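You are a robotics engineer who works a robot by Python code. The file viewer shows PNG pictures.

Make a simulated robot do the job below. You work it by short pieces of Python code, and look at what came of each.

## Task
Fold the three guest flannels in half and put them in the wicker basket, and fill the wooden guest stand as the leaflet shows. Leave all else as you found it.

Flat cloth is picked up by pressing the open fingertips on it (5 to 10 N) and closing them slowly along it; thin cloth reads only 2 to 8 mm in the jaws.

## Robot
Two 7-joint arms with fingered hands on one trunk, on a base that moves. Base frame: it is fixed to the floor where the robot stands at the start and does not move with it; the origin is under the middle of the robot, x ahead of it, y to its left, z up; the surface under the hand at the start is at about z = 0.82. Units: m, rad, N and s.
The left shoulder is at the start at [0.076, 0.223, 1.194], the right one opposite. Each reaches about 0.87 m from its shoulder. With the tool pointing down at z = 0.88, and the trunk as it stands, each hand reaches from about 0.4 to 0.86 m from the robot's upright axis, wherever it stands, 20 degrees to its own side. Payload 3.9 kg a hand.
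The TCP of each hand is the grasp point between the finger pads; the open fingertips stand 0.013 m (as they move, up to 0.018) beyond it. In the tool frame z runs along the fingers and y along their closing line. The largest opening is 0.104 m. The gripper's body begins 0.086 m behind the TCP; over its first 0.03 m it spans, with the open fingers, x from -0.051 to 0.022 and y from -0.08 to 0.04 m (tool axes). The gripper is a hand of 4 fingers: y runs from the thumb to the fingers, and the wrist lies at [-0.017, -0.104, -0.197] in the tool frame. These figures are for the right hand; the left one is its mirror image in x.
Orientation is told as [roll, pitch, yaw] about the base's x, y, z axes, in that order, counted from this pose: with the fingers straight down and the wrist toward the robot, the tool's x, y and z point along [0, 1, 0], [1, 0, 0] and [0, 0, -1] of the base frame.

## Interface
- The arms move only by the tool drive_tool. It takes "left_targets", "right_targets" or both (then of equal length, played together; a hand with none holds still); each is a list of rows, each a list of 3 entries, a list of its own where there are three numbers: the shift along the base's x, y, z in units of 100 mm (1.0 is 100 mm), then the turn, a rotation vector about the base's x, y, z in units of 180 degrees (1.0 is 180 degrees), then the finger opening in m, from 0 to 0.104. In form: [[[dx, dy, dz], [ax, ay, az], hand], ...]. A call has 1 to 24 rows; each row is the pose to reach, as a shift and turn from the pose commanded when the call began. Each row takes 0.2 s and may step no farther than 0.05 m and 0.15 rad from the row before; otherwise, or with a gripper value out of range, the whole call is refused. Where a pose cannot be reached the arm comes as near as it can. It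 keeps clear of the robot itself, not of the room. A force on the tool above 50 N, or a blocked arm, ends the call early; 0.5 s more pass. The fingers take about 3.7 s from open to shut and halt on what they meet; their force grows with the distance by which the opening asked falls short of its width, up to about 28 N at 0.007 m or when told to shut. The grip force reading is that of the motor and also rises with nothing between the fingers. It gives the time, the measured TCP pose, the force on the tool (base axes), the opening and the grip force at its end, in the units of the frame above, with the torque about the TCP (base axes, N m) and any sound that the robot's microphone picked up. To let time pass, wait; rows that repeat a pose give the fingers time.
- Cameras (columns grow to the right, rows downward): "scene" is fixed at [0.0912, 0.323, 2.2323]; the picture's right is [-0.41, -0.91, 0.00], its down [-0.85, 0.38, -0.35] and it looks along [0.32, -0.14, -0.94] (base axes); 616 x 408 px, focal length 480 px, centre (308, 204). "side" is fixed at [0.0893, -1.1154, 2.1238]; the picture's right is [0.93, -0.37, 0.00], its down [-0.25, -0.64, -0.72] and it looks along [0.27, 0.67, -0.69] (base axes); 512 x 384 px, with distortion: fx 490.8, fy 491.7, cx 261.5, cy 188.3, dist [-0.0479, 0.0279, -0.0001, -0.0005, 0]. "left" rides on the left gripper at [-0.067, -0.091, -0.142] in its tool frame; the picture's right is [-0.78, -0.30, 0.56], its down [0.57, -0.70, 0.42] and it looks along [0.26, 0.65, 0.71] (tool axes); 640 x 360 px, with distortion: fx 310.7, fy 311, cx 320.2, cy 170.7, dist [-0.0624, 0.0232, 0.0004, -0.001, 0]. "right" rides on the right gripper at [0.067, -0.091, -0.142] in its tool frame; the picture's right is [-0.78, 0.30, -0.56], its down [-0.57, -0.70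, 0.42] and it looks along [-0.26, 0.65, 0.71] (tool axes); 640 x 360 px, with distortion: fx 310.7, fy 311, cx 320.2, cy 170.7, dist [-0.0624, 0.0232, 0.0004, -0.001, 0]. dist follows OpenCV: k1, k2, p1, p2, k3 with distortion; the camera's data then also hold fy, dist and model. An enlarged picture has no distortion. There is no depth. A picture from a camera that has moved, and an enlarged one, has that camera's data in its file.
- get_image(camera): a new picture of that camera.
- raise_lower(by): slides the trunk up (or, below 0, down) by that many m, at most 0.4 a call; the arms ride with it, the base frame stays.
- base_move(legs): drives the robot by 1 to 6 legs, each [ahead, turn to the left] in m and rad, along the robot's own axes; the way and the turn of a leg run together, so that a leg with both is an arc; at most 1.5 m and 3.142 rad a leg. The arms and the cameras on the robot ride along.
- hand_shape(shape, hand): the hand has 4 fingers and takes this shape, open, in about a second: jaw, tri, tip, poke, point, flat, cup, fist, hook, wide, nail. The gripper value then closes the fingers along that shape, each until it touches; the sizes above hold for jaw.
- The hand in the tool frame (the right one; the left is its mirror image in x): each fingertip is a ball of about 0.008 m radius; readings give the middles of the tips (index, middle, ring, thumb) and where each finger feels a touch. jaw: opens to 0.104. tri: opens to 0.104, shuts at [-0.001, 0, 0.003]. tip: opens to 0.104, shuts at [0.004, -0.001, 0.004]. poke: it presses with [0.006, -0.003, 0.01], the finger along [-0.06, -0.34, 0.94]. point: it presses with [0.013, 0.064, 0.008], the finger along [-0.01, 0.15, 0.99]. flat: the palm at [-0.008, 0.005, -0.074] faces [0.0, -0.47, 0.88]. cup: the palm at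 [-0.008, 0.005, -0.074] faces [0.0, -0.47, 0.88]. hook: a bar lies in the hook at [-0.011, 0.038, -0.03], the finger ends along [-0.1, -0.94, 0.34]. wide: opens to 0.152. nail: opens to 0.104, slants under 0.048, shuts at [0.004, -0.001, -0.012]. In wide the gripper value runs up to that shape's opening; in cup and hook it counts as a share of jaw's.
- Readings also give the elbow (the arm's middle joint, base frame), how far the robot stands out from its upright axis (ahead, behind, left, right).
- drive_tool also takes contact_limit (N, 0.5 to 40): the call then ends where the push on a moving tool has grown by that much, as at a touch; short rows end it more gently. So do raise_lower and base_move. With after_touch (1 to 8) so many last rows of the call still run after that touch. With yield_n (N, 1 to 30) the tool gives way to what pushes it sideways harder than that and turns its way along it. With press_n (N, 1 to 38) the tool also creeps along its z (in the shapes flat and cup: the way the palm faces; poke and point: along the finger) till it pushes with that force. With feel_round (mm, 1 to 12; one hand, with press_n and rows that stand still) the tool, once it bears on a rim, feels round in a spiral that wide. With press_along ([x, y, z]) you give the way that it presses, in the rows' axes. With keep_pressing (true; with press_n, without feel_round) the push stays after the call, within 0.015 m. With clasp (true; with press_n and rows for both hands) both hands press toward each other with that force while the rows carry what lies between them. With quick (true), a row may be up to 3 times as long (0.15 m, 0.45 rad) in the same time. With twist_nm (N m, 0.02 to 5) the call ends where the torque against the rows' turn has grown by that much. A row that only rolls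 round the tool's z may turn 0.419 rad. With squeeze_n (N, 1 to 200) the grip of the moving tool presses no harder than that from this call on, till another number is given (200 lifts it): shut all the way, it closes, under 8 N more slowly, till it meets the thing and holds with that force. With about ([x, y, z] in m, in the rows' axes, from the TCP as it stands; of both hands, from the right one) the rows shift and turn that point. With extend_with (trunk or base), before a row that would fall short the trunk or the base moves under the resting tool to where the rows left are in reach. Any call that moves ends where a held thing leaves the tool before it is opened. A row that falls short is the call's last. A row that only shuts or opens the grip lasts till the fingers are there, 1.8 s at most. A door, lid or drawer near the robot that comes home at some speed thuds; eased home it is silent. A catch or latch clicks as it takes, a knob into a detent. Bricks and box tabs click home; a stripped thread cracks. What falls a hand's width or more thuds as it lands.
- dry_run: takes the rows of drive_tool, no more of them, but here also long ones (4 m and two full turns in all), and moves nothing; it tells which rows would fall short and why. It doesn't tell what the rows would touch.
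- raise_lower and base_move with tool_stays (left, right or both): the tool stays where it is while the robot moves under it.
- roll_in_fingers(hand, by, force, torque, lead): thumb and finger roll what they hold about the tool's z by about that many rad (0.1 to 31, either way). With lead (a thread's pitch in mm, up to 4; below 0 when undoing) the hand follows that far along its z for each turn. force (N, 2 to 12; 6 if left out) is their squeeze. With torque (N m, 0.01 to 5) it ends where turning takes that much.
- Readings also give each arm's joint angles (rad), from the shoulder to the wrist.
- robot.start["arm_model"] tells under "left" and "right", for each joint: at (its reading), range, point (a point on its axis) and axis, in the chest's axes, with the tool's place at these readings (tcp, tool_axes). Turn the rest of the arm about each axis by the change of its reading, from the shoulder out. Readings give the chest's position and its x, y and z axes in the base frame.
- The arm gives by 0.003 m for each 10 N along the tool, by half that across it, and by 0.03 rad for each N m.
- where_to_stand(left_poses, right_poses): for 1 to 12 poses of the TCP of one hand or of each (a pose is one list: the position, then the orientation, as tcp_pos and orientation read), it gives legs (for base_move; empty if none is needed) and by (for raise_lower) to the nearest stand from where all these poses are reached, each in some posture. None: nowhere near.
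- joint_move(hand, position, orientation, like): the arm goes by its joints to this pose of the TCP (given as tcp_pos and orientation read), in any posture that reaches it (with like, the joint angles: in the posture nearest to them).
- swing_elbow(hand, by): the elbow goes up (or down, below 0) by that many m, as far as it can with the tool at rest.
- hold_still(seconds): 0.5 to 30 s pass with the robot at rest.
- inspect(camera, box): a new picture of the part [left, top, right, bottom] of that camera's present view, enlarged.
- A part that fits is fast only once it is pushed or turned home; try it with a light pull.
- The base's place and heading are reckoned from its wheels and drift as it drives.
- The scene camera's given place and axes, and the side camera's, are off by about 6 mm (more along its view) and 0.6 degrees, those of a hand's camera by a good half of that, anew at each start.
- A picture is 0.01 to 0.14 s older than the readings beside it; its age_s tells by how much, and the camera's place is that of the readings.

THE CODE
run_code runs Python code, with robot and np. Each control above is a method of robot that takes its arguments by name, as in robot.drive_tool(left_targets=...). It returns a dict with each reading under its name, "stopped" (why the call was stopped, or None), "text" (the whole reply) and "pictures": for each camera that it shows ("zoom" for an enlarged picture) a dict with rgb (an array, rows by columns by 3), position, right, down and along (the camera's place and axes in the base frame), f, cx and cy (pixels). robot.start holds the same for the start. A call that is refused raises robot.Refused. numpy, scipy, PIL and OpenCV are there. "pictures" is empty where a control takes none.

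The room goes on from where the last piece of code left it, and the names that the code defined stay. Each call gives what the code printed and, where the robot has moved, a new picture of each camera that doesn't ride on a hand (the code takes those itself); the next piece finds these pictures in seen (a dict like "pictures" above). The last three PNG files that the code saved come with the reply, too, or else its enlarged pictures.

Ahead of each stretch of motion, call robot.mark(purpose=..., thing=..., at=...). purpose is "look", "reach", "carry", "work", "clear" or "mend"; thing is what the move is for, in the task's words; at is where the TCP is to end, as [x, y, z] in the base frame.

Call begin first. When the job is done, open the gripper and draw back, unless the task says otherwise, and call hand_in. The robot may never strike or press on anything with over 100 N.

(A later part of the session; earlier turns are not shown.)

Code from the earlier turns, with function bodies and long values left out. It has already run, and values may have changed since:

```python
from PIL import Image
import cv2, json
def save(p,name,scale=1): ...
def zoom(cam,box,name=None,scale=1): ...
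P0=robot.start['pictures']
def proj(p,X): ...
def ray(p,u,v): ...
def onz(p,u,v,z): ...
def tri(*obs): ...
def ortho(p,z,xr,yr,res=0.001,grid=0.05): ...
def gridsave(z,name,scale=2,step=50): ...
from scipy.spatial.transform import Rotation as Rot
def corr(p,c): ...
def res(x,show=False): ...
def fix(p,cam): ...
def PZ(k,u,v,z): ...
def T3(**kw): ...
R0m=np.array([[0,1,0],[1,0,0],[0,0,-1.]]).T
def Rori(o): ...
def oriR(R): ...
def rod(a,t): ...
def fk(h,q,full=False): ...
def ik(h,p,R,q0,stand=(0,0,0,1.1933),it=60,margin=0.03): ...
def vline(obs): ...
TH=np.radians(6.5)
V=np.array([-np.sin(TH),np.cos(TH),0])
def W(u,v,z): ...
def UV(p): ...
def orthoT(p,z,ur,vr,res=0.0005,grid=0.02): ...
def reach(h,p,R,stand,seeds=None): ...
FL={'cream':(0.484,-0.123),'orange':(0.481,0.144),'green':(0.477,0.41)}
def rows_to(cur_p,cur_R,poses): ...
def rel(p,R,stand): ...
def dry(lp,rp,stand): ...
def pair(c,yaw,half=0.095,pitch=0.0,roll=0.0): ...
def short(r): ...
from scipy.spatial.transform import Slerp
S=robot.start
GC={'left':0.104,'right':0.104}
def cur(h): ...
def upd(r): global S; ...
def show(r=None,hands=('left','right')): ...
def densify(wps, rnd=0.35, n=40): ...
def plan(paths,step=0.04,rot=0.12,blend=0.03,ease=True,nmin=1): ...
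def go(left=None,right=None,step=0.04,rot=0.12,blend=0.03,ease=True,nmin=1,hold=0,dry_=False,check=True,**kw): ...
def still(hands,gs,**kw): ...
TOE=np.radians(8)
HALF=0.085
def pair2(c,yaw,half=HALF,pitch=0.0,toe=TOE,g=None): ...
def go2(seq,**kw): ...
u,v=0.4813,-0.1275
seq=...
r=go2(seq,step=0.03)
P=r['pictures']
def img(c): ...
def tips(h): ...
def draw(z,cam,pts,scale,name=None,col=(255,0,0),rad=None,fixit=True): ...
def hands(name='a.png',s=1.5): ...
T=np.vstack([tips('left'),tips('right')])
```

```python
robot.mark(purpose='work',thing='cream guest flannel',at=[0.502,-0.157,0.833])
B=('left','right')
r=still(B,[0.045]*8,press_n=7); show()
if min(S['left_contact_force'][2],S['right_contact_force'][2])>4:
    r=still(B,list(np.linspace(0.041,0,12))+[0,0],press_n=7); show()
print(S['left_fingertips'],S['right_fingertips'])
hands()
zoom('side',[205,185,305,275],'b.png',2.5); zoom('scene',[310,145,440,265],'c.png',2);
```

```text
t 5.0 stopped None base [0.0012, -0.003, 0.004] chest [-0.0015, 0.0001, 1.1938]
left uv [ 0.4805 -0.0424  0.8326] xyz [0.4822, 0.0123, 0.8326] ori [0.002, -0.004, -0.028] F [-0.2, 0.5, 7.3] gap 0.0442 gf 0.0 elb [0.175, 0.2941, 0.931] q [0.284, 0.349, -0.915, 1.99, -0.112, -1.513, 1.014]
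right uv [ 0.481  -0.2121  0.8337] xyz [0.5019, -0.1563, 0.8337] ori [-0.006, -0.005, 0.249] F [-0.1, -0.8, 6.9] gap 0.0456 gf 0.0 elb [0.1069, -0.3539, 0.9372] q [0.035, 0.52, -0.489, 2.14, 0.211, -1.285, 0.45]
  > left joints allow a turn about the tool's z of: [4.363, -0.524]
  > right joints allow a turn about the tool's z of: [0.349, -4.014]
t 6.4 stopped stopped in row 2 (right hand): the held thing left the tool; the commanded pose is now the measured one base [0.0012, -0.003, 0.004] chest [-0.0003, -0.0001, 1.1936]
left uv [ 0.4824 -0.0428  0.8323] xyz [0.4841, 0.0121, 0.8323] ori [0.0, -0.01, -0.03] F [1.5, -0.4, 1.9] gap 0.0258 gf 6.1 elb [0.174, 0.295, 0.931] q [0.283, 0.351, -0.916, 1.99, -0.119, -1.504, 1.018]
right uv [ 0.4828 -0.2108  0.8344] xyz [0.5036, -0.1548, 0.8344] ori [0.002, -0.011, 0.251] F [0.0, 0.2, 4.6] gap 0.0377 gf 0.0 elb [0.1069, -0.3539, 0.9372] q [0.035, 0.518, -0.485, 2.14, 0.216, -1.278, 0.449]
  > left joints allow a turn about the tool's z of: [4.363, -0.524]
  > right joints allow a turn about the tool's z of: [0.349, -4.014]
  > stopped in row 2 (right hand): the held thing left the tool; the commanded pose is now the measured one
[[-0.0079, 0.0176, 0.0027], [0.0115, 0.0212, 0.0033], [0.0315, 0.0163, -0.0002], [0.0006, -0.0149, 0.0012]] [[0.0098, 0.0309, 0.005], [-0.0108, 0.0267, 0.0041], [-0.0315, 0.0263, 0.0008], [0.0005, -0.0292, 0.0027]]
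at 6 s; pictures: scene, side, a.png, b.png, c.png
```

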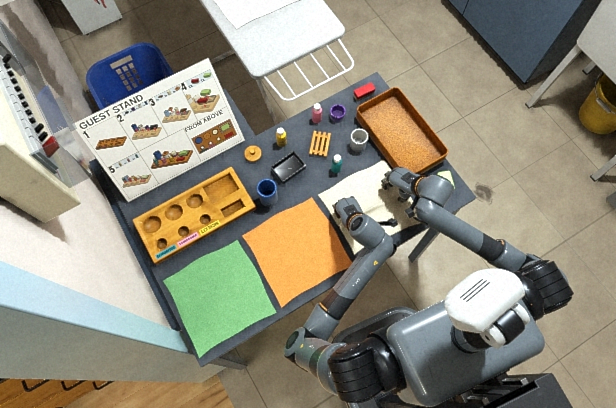

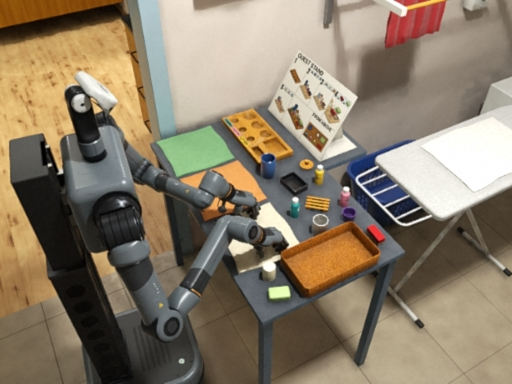

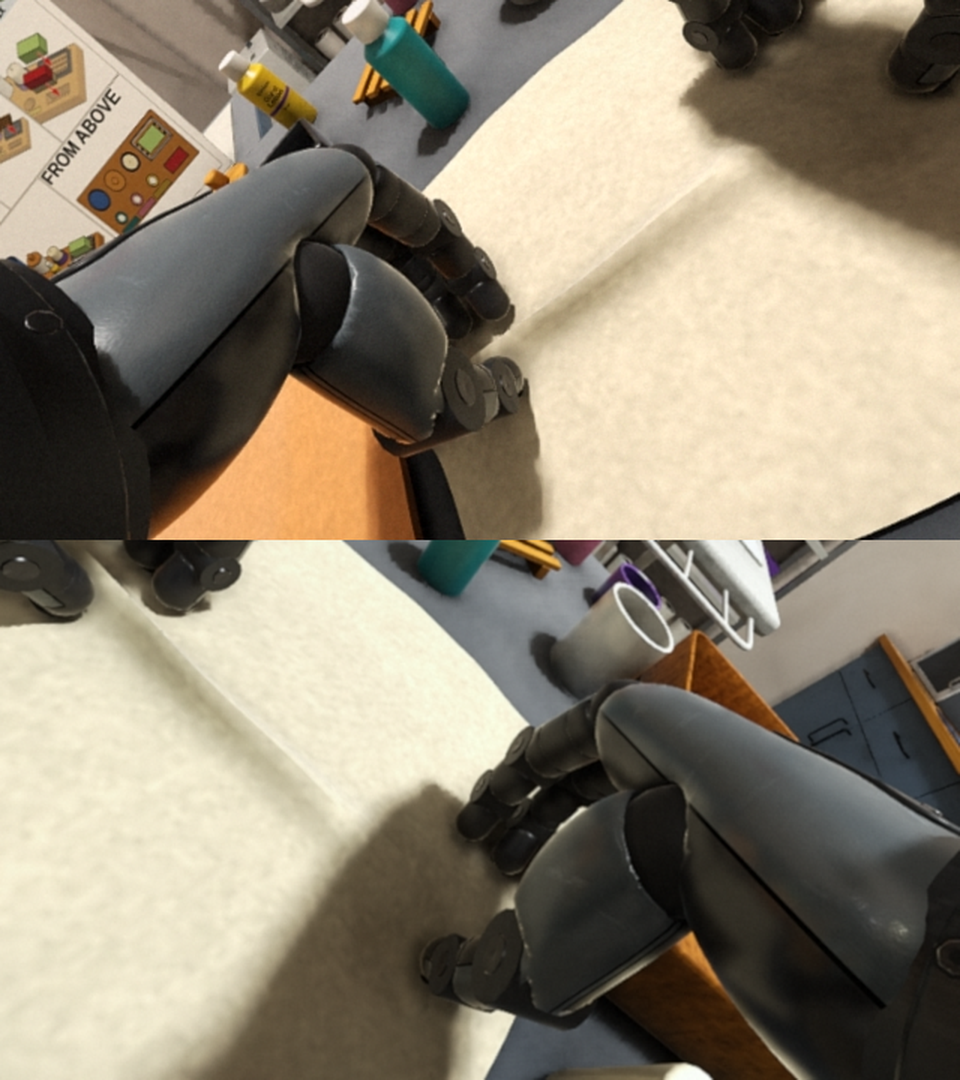

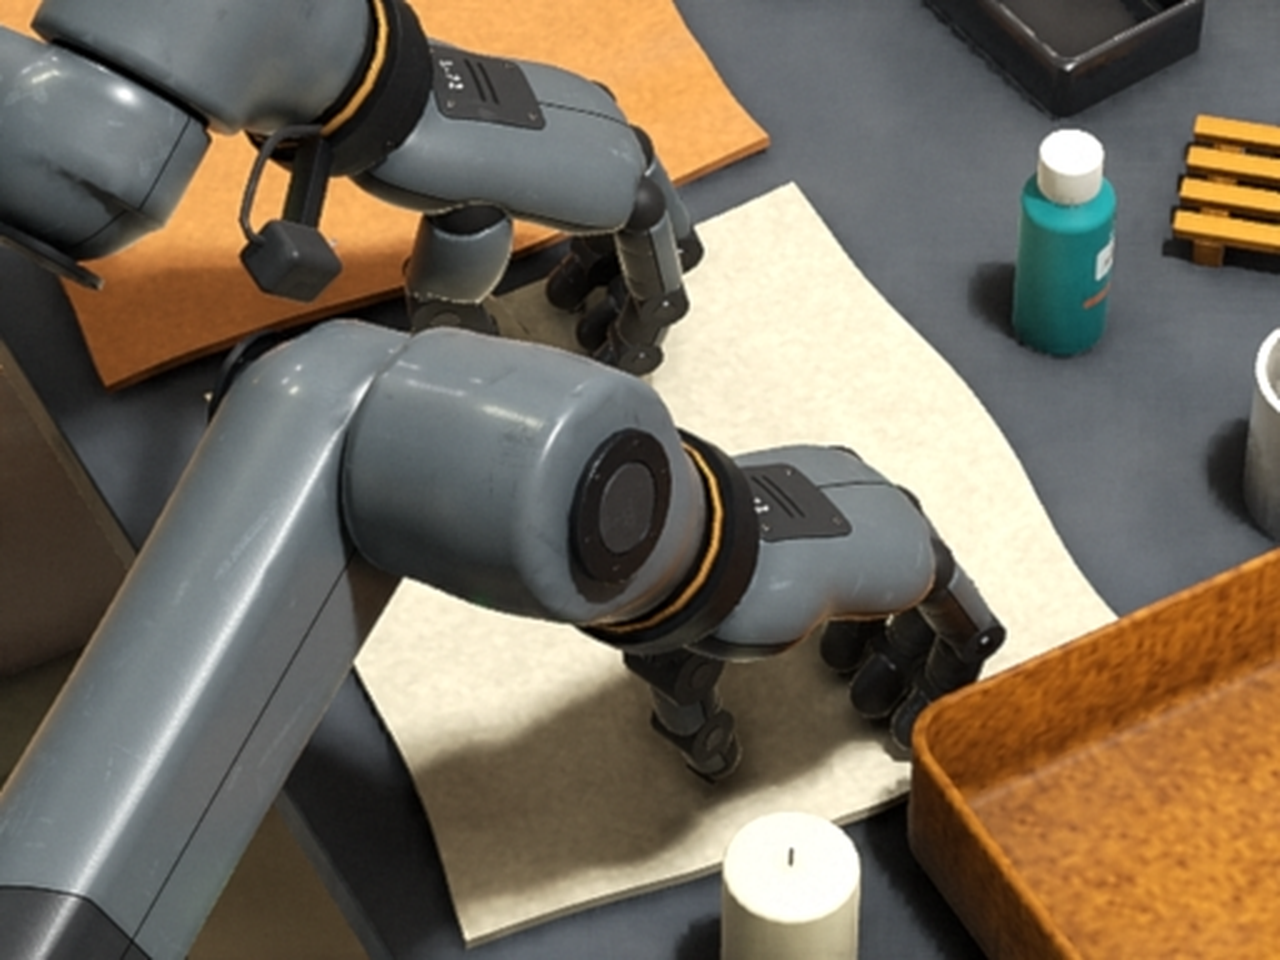

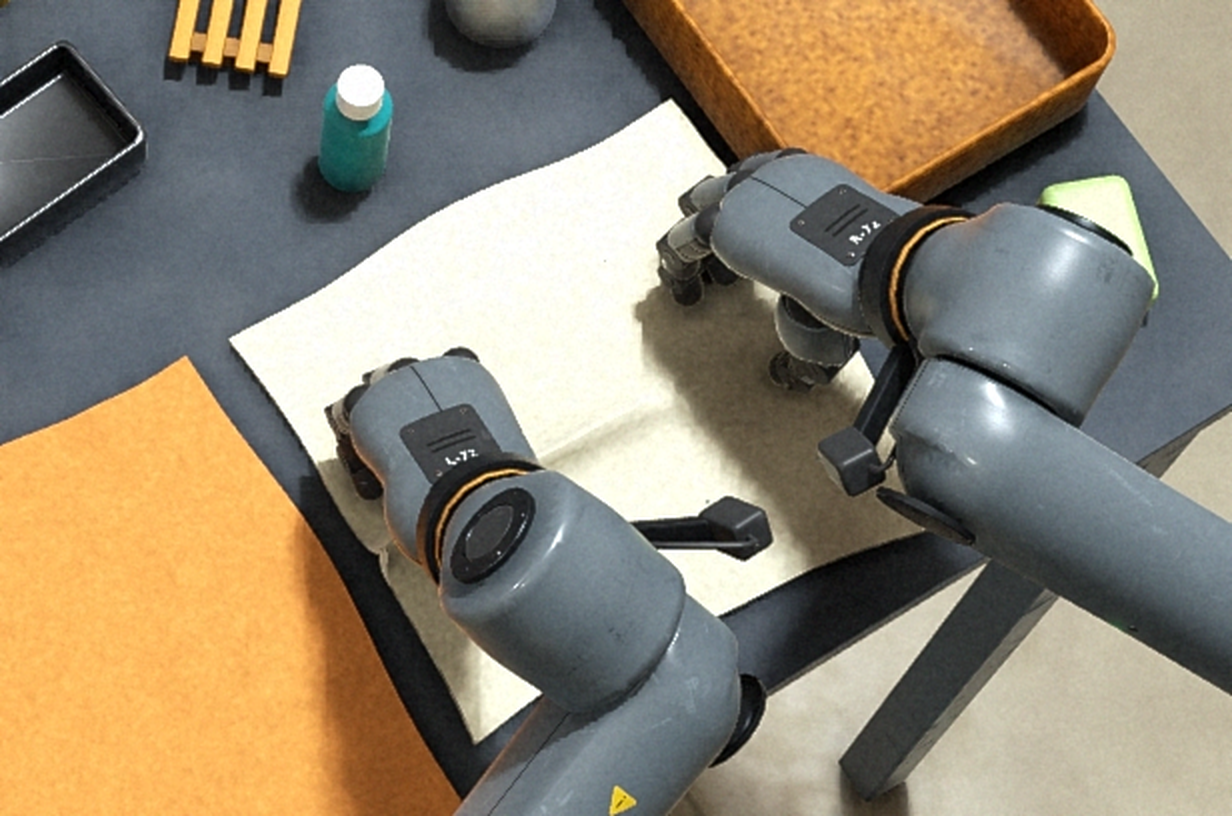

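```python
zr=[0,0,0]
gl=[0.024,0.02,0.016,0.012,0.008,0.004,0,0,0,0]; gr=[0.033,0.028,0.023,0.018,0.013,0.008,0.004,0,0,0]
r=upd(robot.drive_tool(left_targets=[[zr,zr,g] for g in gl],right_targets=[[zr,zr,g] for g in gr],press_n=7)); GC.update(left=0,right=0); show()
print(S['left_fingertips'],S['right_fingertips'])
hands()
zoom('side',[205,185,305,275],'b.png',2.5); zoom('scene',[310,145,440,265],'c.png',2);
```

```text
t 10.7 stopped None base [0.0012, -0.003, 0.004] chest [-0.0012, 0.0005, 1.1937]
left uv [ 0.4827 -0.0437  0.8319] xyz [0.4845, 0.0112, 0.8319] ori [-0.001, -0.016, -0.03] F [0.7, -0.3, 8.4] gap 0.0054 gf 28.3 elb [0.1739, 0.295, 0.93] q [0.281, 0.349, -0.916, 1.984, -0.122, -1.496, 1.019]
right uv [ 0.4836 -0.2106  0.8326] xyz [0.5043, -0.1545, 0.8326] ori [0.0, -0.017, 0.253] F [2.3, 0.9, 7.1] gap 0.0122 gf 27.3 elb [0.1061, -0.3539, 0.937] q [0.033, 0.517, -0.489, 2.133, 0.211, -1.265, 0.447]
  > left joints allow a turn about the tool's z of: [4.363, -0.524]
  > right joints allow a turn about the tool's z of: [0.349, -4.014]
[[-0.0073, 0.0114, 0.0038], [0.0113, 0.0103, 0.003], [0.0302, 0.0062, 0.0012], [-0.0011, -0.0059, 0.0001]] [[0.0076, 0.0141, 0.0036], [-0.0106, 0.0149, 0.0029], [-0.03, 0.0103, 0.0002], [0.002, -0.0025, -0.0009]]
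at 11 s; pictures: scene, side, a.png, b.png, c.png
```

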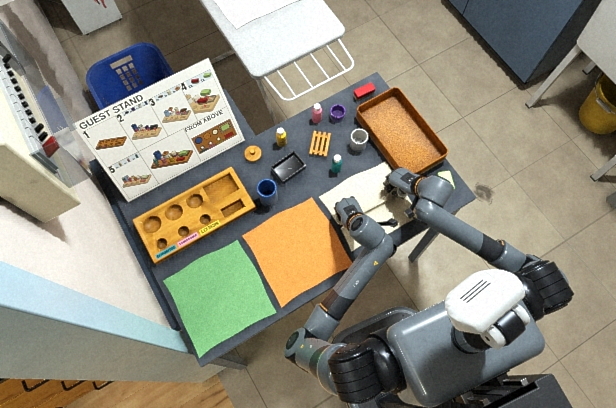

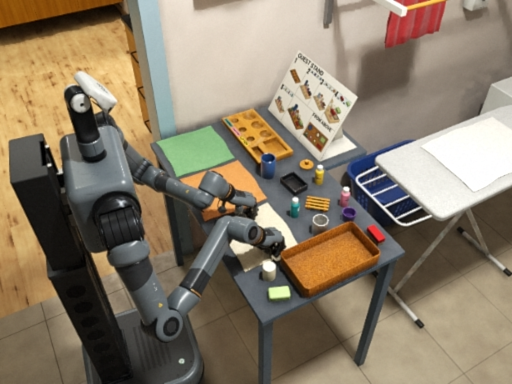

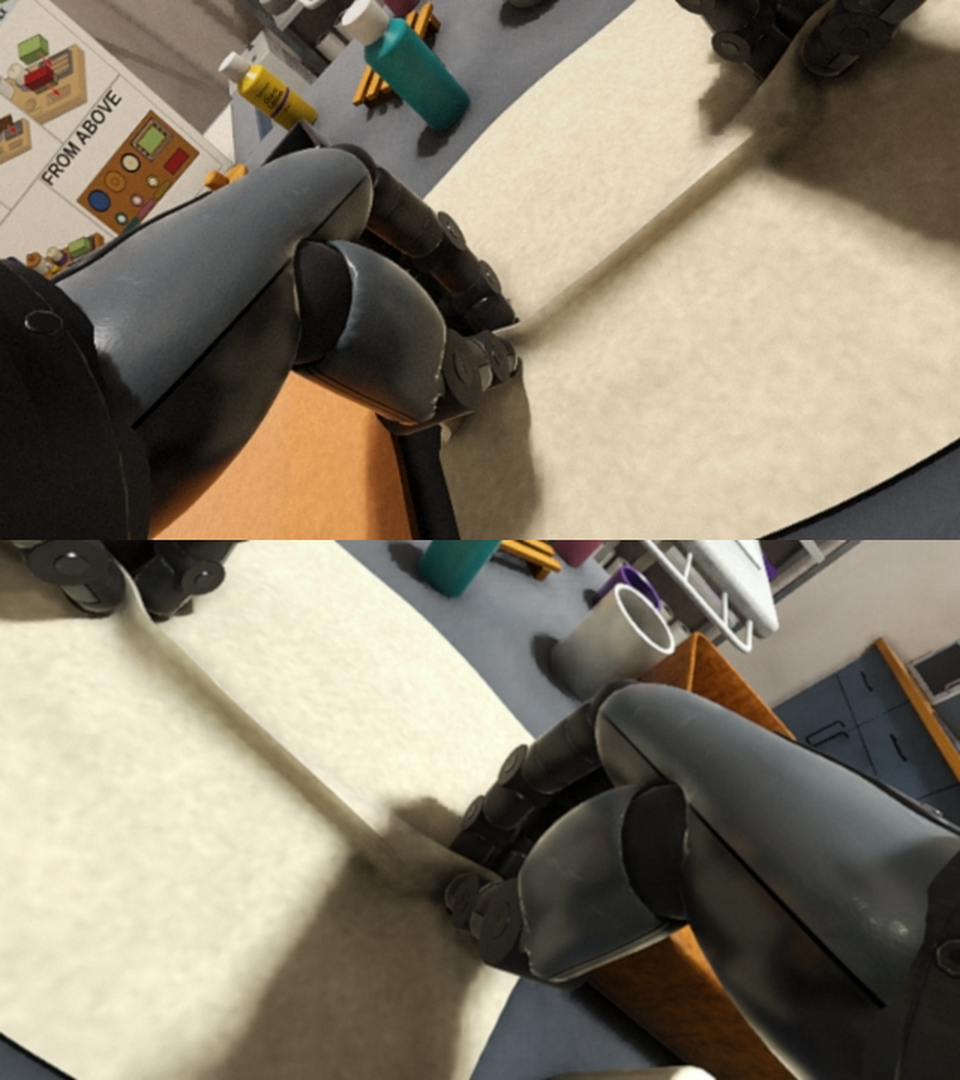

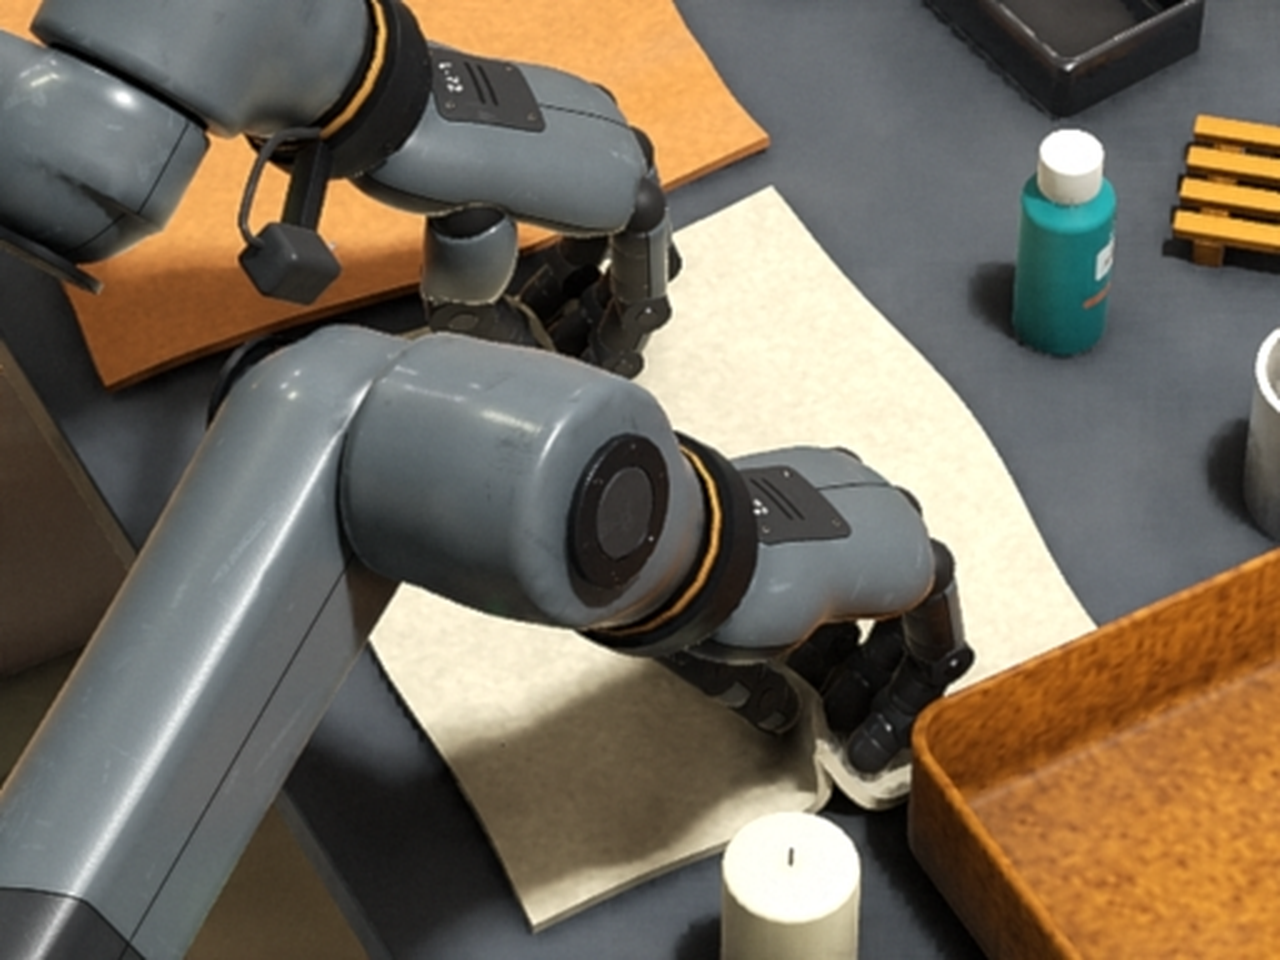

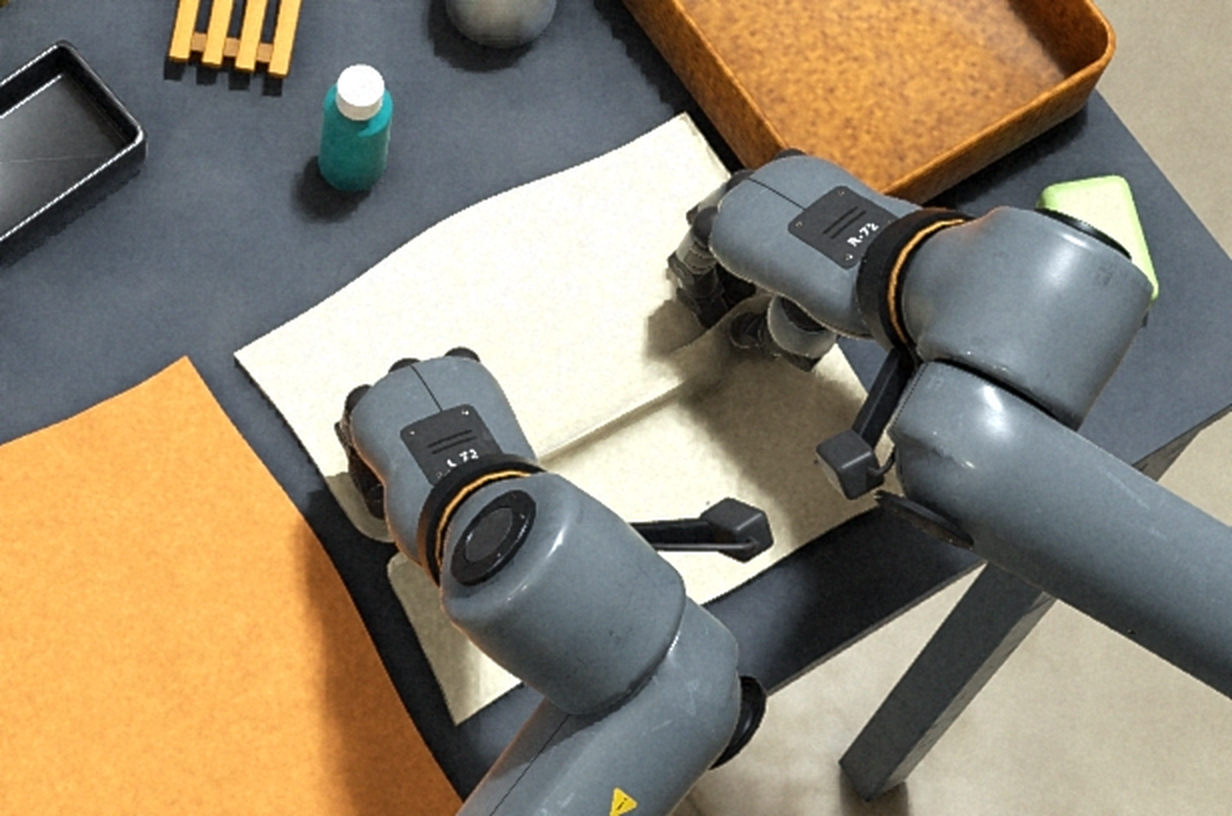

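```python
def rigid(hs,dp=(0,0,0),Rw=None,about=None):
    # poses of both hands after a common shift/turn
    c=about if about is not None else np.mean([cur(h)[0] for h in hs],0); Rw=np.eye(3) if Rw is None else Rw
    return tuple((c+np.array(dp)+Rw@(cur(h)[0]-c),Rw@cur(h)[1]) for h in hs)
seq=[rigid(B,W(0,0.004,0.03)),rigid(B,W(0.005,0.015,0.12)),rigid(B,W(0.015,0.015,0.18))]
robot.mark(purpose='work',thing='cream guest flannel',at=[float(x) for x in seq[-1][1][0]])
r=go2(seq,step=0.018); show()
hands()
zoom('side',[195,160,315,280],'b.png',2.5); zoom('scene',[310,125,450,255],'c.png',2);
```

```text
t 13.6 stopped None base [0.0012, -0.003, 0.004] chest [0.0002, -0.0001, 1.1934]
left uv [ 0.4971 -0.0281  1.0078] xyz [0.4971, 0.0284, 1.0078] ori [-0.002, -0.007, -0.026] F [0.0, -0.3, -0.1] gap 0.0003 gf 27.9 elb [0.2511, 0.257, 0.9639] q [0.552, 0.243, -0.672, 2.182, 0.084, -1.96, 0.859]
right uv [ 0.4976 -0.1963  1.0084] xyz [0.5166, -0.1387, 1.0084] ori [0.003, -0.007, 0.249] F [0.0, 0.3, -0.4] gap 0.0082 gf 27.7 elb [0.2151, -0.3361, 0.9649] q [0.398, 0.476, -0.342, 2.297, 0.433, -1.785, 0.51]
  > left joints allow a turn about the tool's z of: [4.363, -0.175]
  > right joints allow a turn about the tool's z of: [0.349, -4.014]
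at 15 s; pictures: scene, side, a.png, b.png, c.png
```

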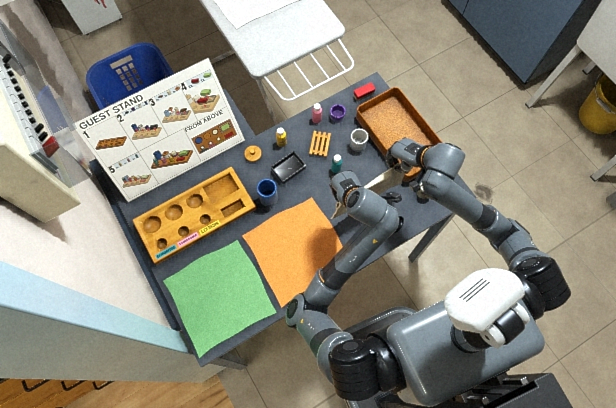

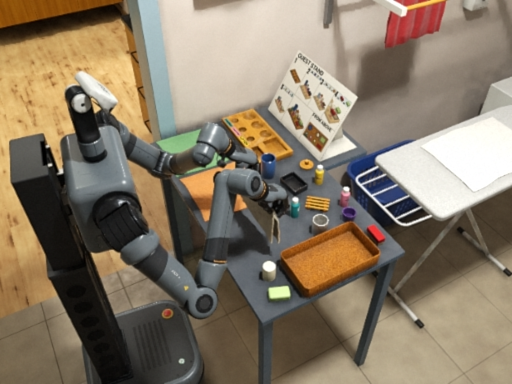

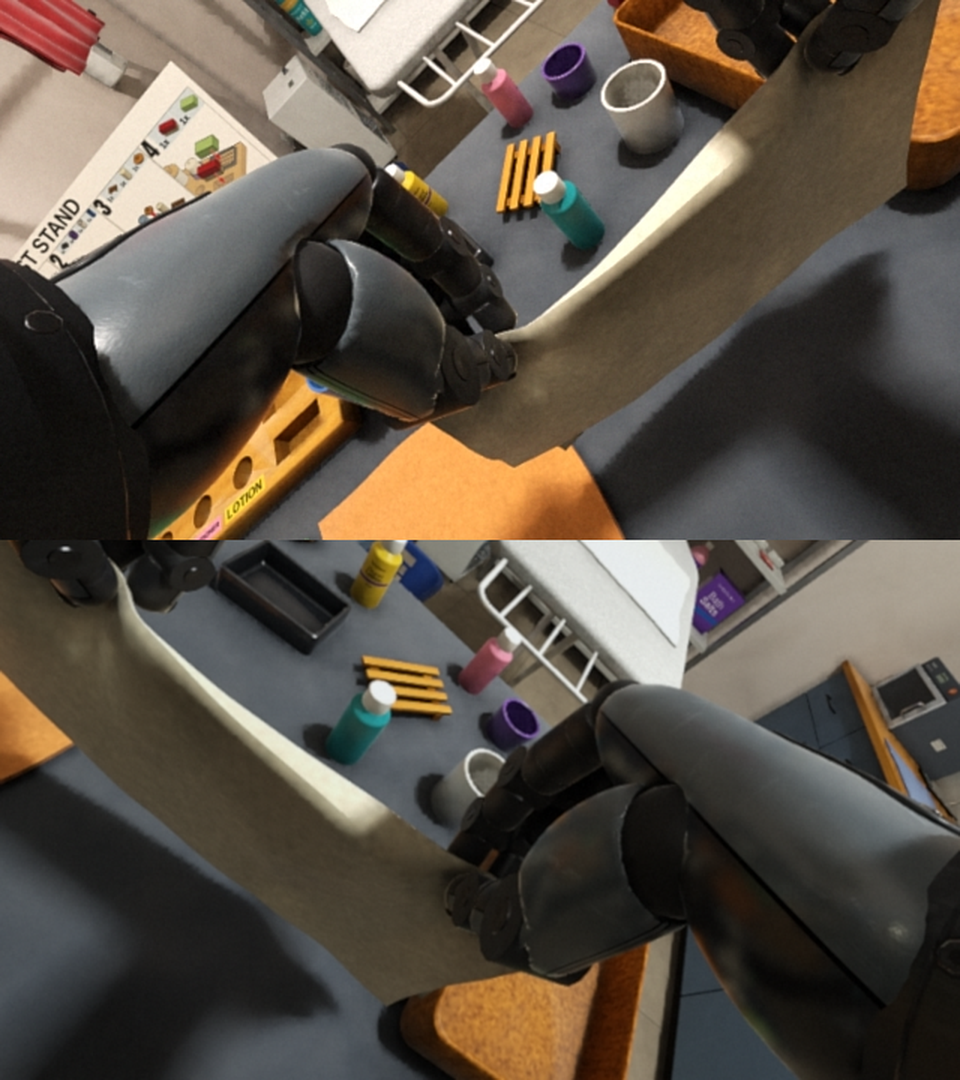

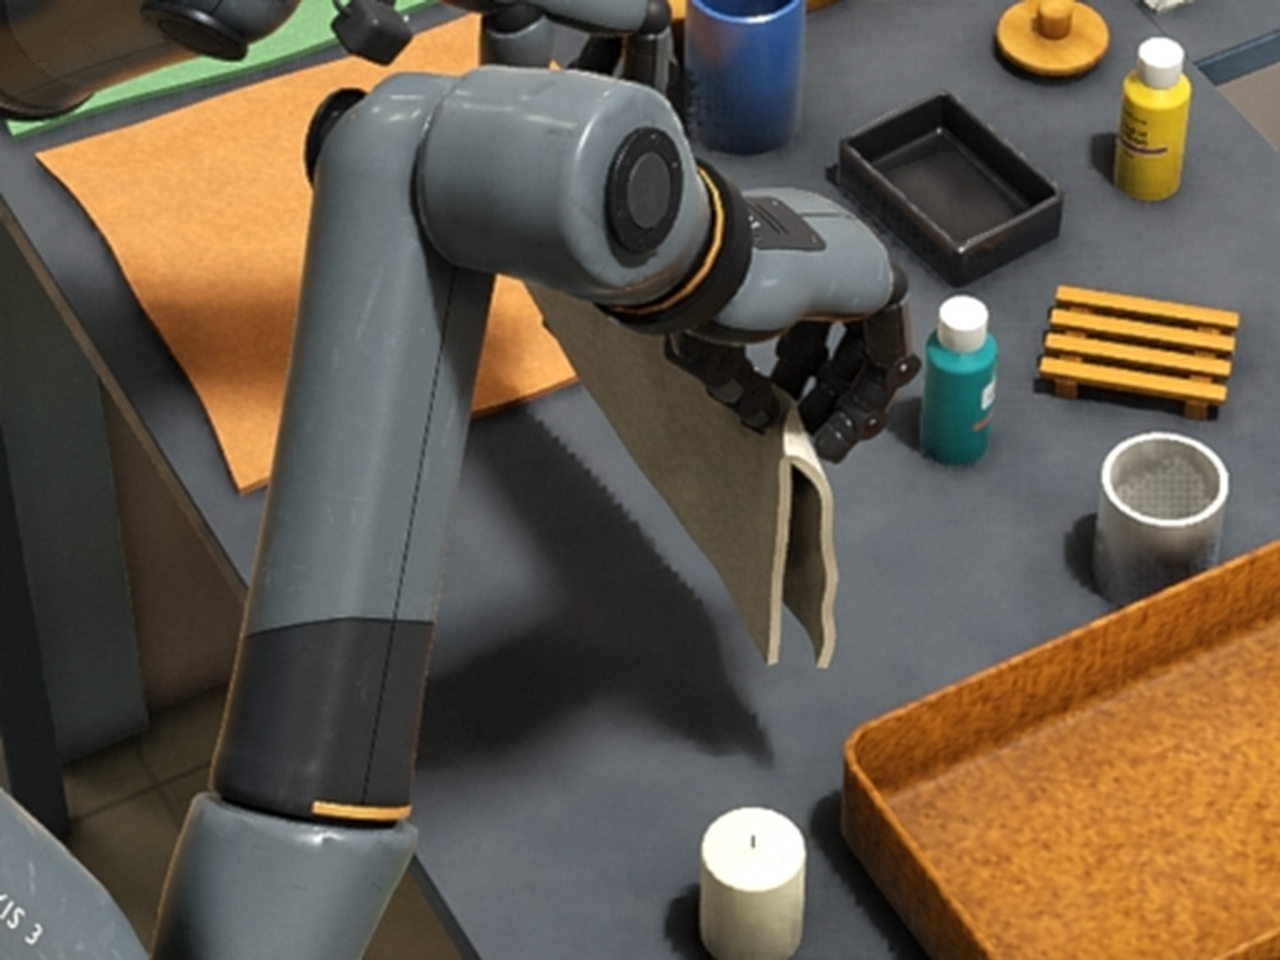

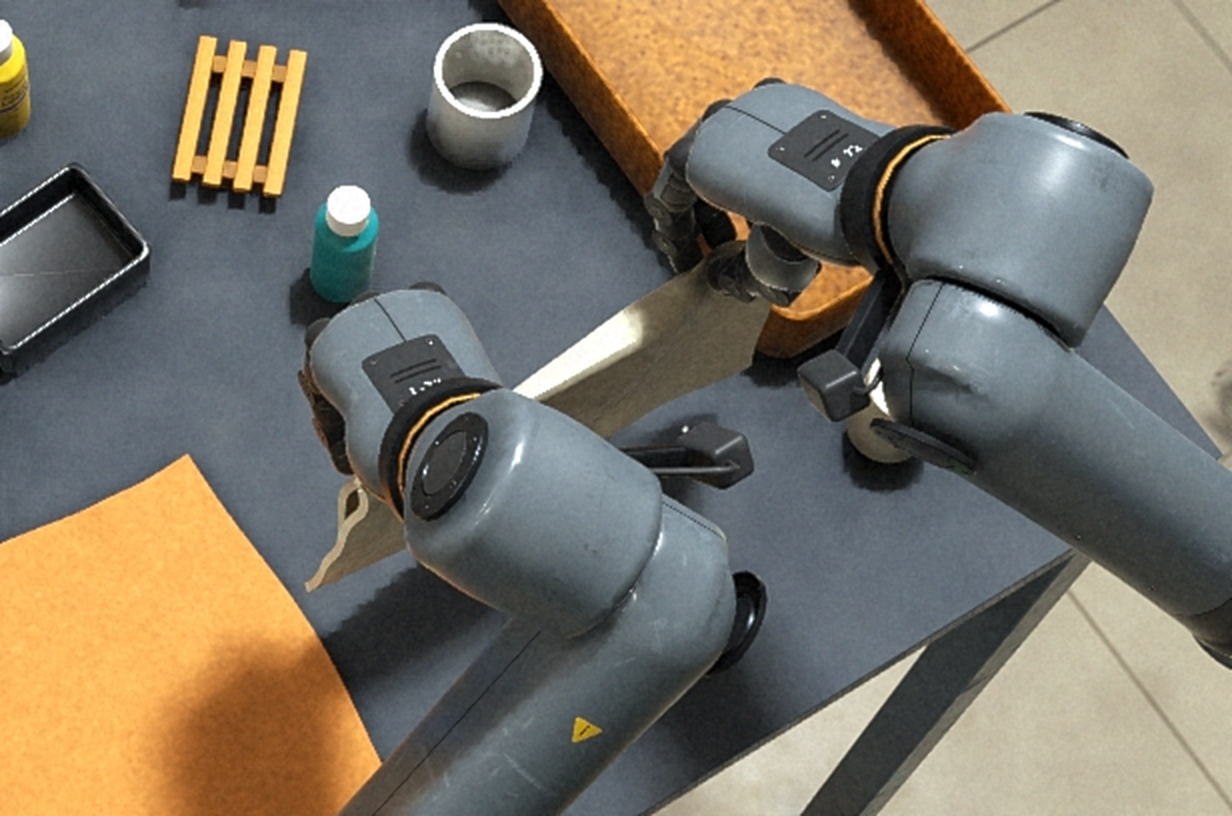

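```python
def onplane(p,u,v,n,d0):
    o,d=ray(p,u,v); return o+d*(d0-o@n)/(d@n)
zd=fix(zoom('side',[195,160,315,280]),'side'); zs_=fix(zoom('scene',[310,125,450,255]),'scene')
print([UV(onplane(zd,a/2.5,b/2.5,V,-0.238)) for a,b in[(772,662),(824,666),(793,457)]])
X,e=tri((zd,772/2.5,662/2.5),(zs_,752/2,366/2)); print(UV(X),e)
X,e=tri((zd,546/2.5,323/2.5),(zs_,310/2,588/2)); print(UV(X),e)
YB=TH-np.radians(1)-np.pi/2
def held():
    pl,Rl=cur('left');pr,Rr=cur('right'); c=(pl+pr)/2; d=pl-pr; yaw=np.arctan2(d[1],d[0])-np.pi/2; Rz=rod([0,0,1],yaw)
    return [(Rz.T@(pl-c),Rz.T@Rl),(Rz.T@(pr-c),Rz.T@Rr)],c,yaw
HG,c_,y_=held(); print(UV(c_),y_)
def hp(c,yaw,pitch=0,g=None):
    Rp=rod([0,0,1],yaw)@rod([0,1,0],pitch); return tuple((c+Rp@o,Rp@R,g) for o,R in HG)
def dryS(seq,stand,here=None):
    # dry run of world poses as if the base stood at 'stand'
    bx,by,th=stand; hx,hy,hth=here or (0,0,0); Rb=rod([0,0,1],hth-th)
    f=lambda p,R:(Rb@(p-[bx,by,0])+[hx,hy,0],Rb@R,0.02)
    return short(robot.dry_run(**{h+'_targets':rows_to(*cur(h),[f(a[i][0],a[i][1]) for a in seq]) for i,h in enumerate(B)}))
def arc(s,t,st0=(0,0,0)):
    x,y=(s*np.sin(t)/t,s*(1-np.cos(t))/t) if abs(t)>1e-6 else (s,0)
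    c,sn=np.cos(st0[2]),np.sin(st0[2]); return (st0[0]+c*x-sn*y,st0[1]+sn*x+c*y,st0[2]+t)
for s_,t_ in [(0.08,-0.5),(0.10,-0.55),(0.10,-0.65),(0.12,-0.55),(0.12,-0.65),(0.14,-0.6)]:
  for pt in [0,0.2]:
    st_=arc(s_,t_)
    seq=[hp(W(0.6,-0.29,1.0),YB+0.35),hp(W(0.64,-0.272,0.985),YB),hp(W(0.64,-0.272,0.94),YB),hp(W(0.64,-0.34,0.905),YB,pt/2),hp(W(0.64,-0.385,0.862),YB,pt),hp(W(0.64,-0.385,0.92),YB,pt)]
    print(s_,t_,pt,dryS(seq,st_))
```

```text
[array([ 0.4763, -0.238 ,  0.9036]), array([ 0.5008, -0.238 ,  0.8872]), array([ 0.4834, -0.238 ,  1.0211])]
[ 0.4817 -0.2262  0.8871] [0.0013970130990534145, 0.0013970130990532438]
[0.4997 0.0131 0.8627] [0.0003881609369138922, 0.00038816093691389247]
[ 0.4973 -0.1122  1.0081] 0.11617114717518451
0.08 -0.5 0 every row is in reach 
0.08 -0.5 0.2 left hand would fall short: row 5, 6 (row 5: the arm is stretched; short by 0.019 m and 0.035 rad; the last pose is in reach with the trunk moved by -0.05 m) 
0.1 -0.55 0 every row is in reach 
0.1 -0.55 0.2 every row is in reach 
0.1 -0.65 0 every row is in reach 
0.1 -0.65 0.2 every row is in reach 
0.12 -0.55 0 every row is in reach 
0.12 -0.55 0.2 every row is in reach 
0.12 -0.65 0 every row is in reach 
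0.12 -0.65 0.2 every row is in reach 
0.14 -0.6 0 every row is in reach 
0.14 -0.6 0.2 every row is in reach
at 15 s; pictures: scene, side, 101_zoom.png, 102_zoom.png
```

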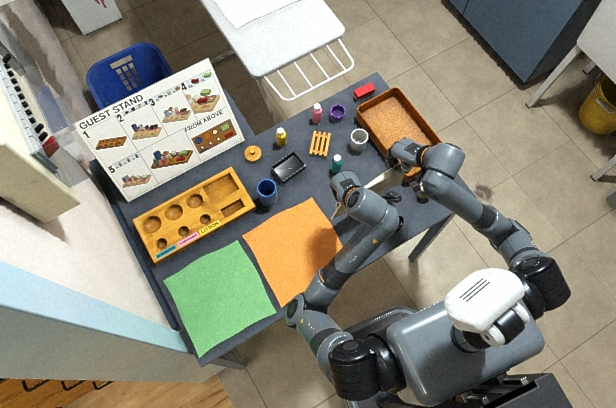

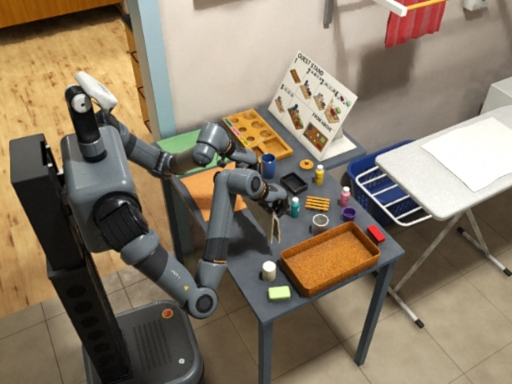

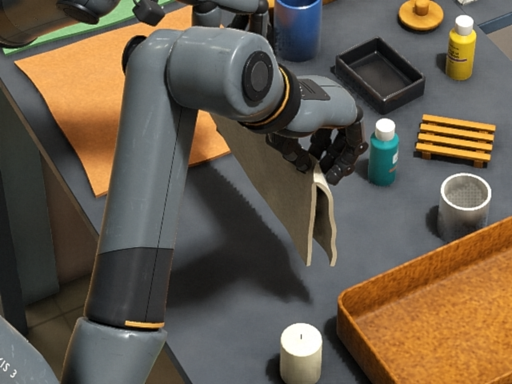

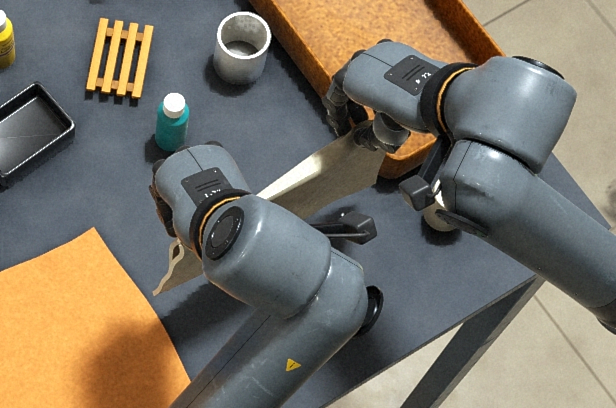

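```python
a,b=img('left'),img('right')
for uv in [(513,465),(570,447)]:
    X,e=tri((a,uv[0]/1.5,uv[1]/1.5),(zs_,310/2,588/2)); print(UV(X),e)
X,e=tri((b,385/1.5,(1003-540)/1.5),(zs_,752/2,366/2),(zd,772/2.5,662/2.5),(a,908/1.5,186/1.5)); print(UV(X),e)
zoom('scene',[325,190,385,240],'a.png',1.5); zoom('left',[230,200,460,340],'b.png',1.5);
```

```text
[0.4892 0.023  0.9118] [0.0031750860797201447, 0.0031750860797202024]
[0.5041 0.0096 0.8466] [0.0004347473524733423, 0.0004347473524735273]
[ 0.4832 -0.2253  0.8857] [0.0014128660296551824, 0.002763949408519997, 0.0005597614819476117, 0.003666200308849257]
at 15 s; pictures: a.png, b.png
```

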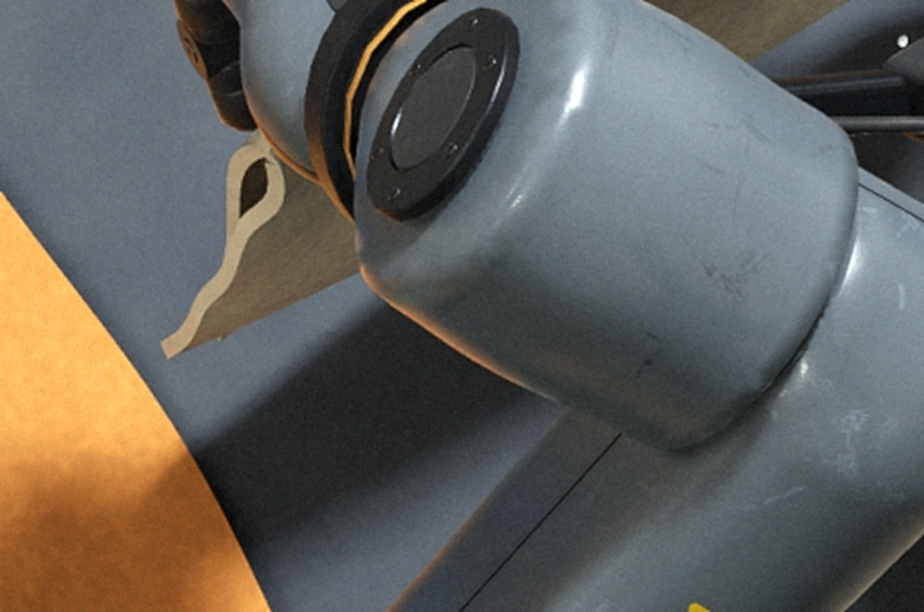

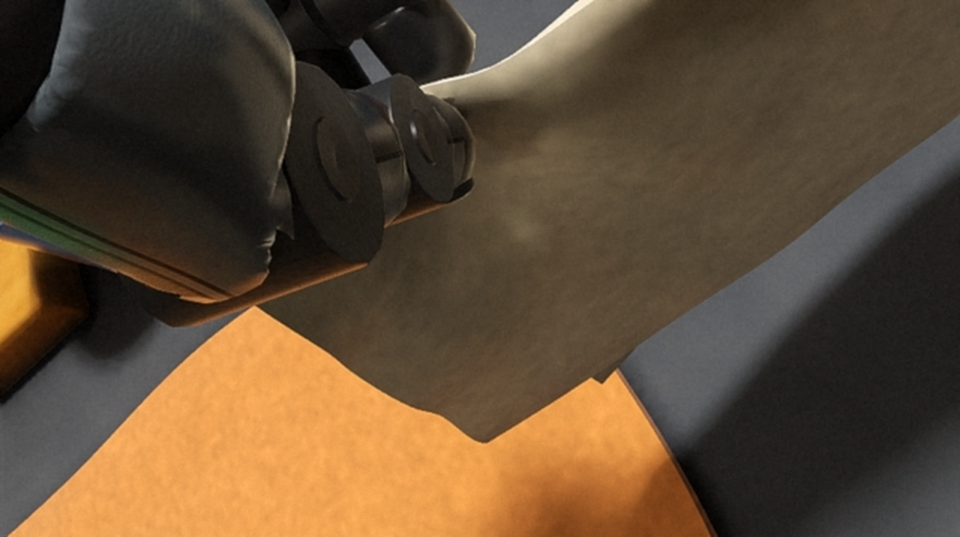

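```python
robot.mark(purpose='carry',thing='cream guest flannel',at=[0.667,-0.2,0.985])
r=upd(robot.base_move(legs=[[0.10,-0.56]])); show()
def overlay(hs=B,bs=None,bd=None,ws=60,wd=50):
    T=np.vstack([tips(h) for h in hs]); c=T.mean(0)
    a=proj(P0['scene'],c)[0]; b=proj(P0['side'],c)[0]
    zs=zoom('scene',[a[0]-ws,a[1]-ws*0.66,a[0]+ws,a[1]+ws*0.66]); zd=zoom('side',[b[0]-wd,b[1]-wd*0.75,b[0]+wd,b[1]+wd*0.75])
    draw(zs,'scene',T,2,'b.png',rad=0.008); draw(zd,'side',T,2.5,'c.png',rad=0.008); return zs,zd
overlay(ws=75,wd=65);
```

```text
t 17.3 stopped None base [0.094, -0.029, -0.566] chest [0.0955, -0.0269, 1.1934]
left uv [ 0.4961 -0.3286  1.0076] xyz [0.5301, -0.2703, 1.0076] ori [0.0, -0.005, -0.593] F [-0.6, -0.6, 0.2] gap 0.0003 gf 28.2 elb [0.446, 0.0541, 0.964] q [0.552, 0.243, -0.674, 2.18, 0.084, -1.962, 0.859]
right uv [ 0.4059 -0.4711  1.008 ] xyz [0.4566, -0.4221, 1.008] ori [0.003, -0.007, -0.318] F [0.6, 1.1, 0.0] gap 0.0082 gf 27.8 elb [0.0951, -0.427, 0.9651] q [0.398, 0.476, -0.344, 2.295, 0.433, -1.784, 0.508]
at 18 s; pictures: scene, side, b.png, c.png
```

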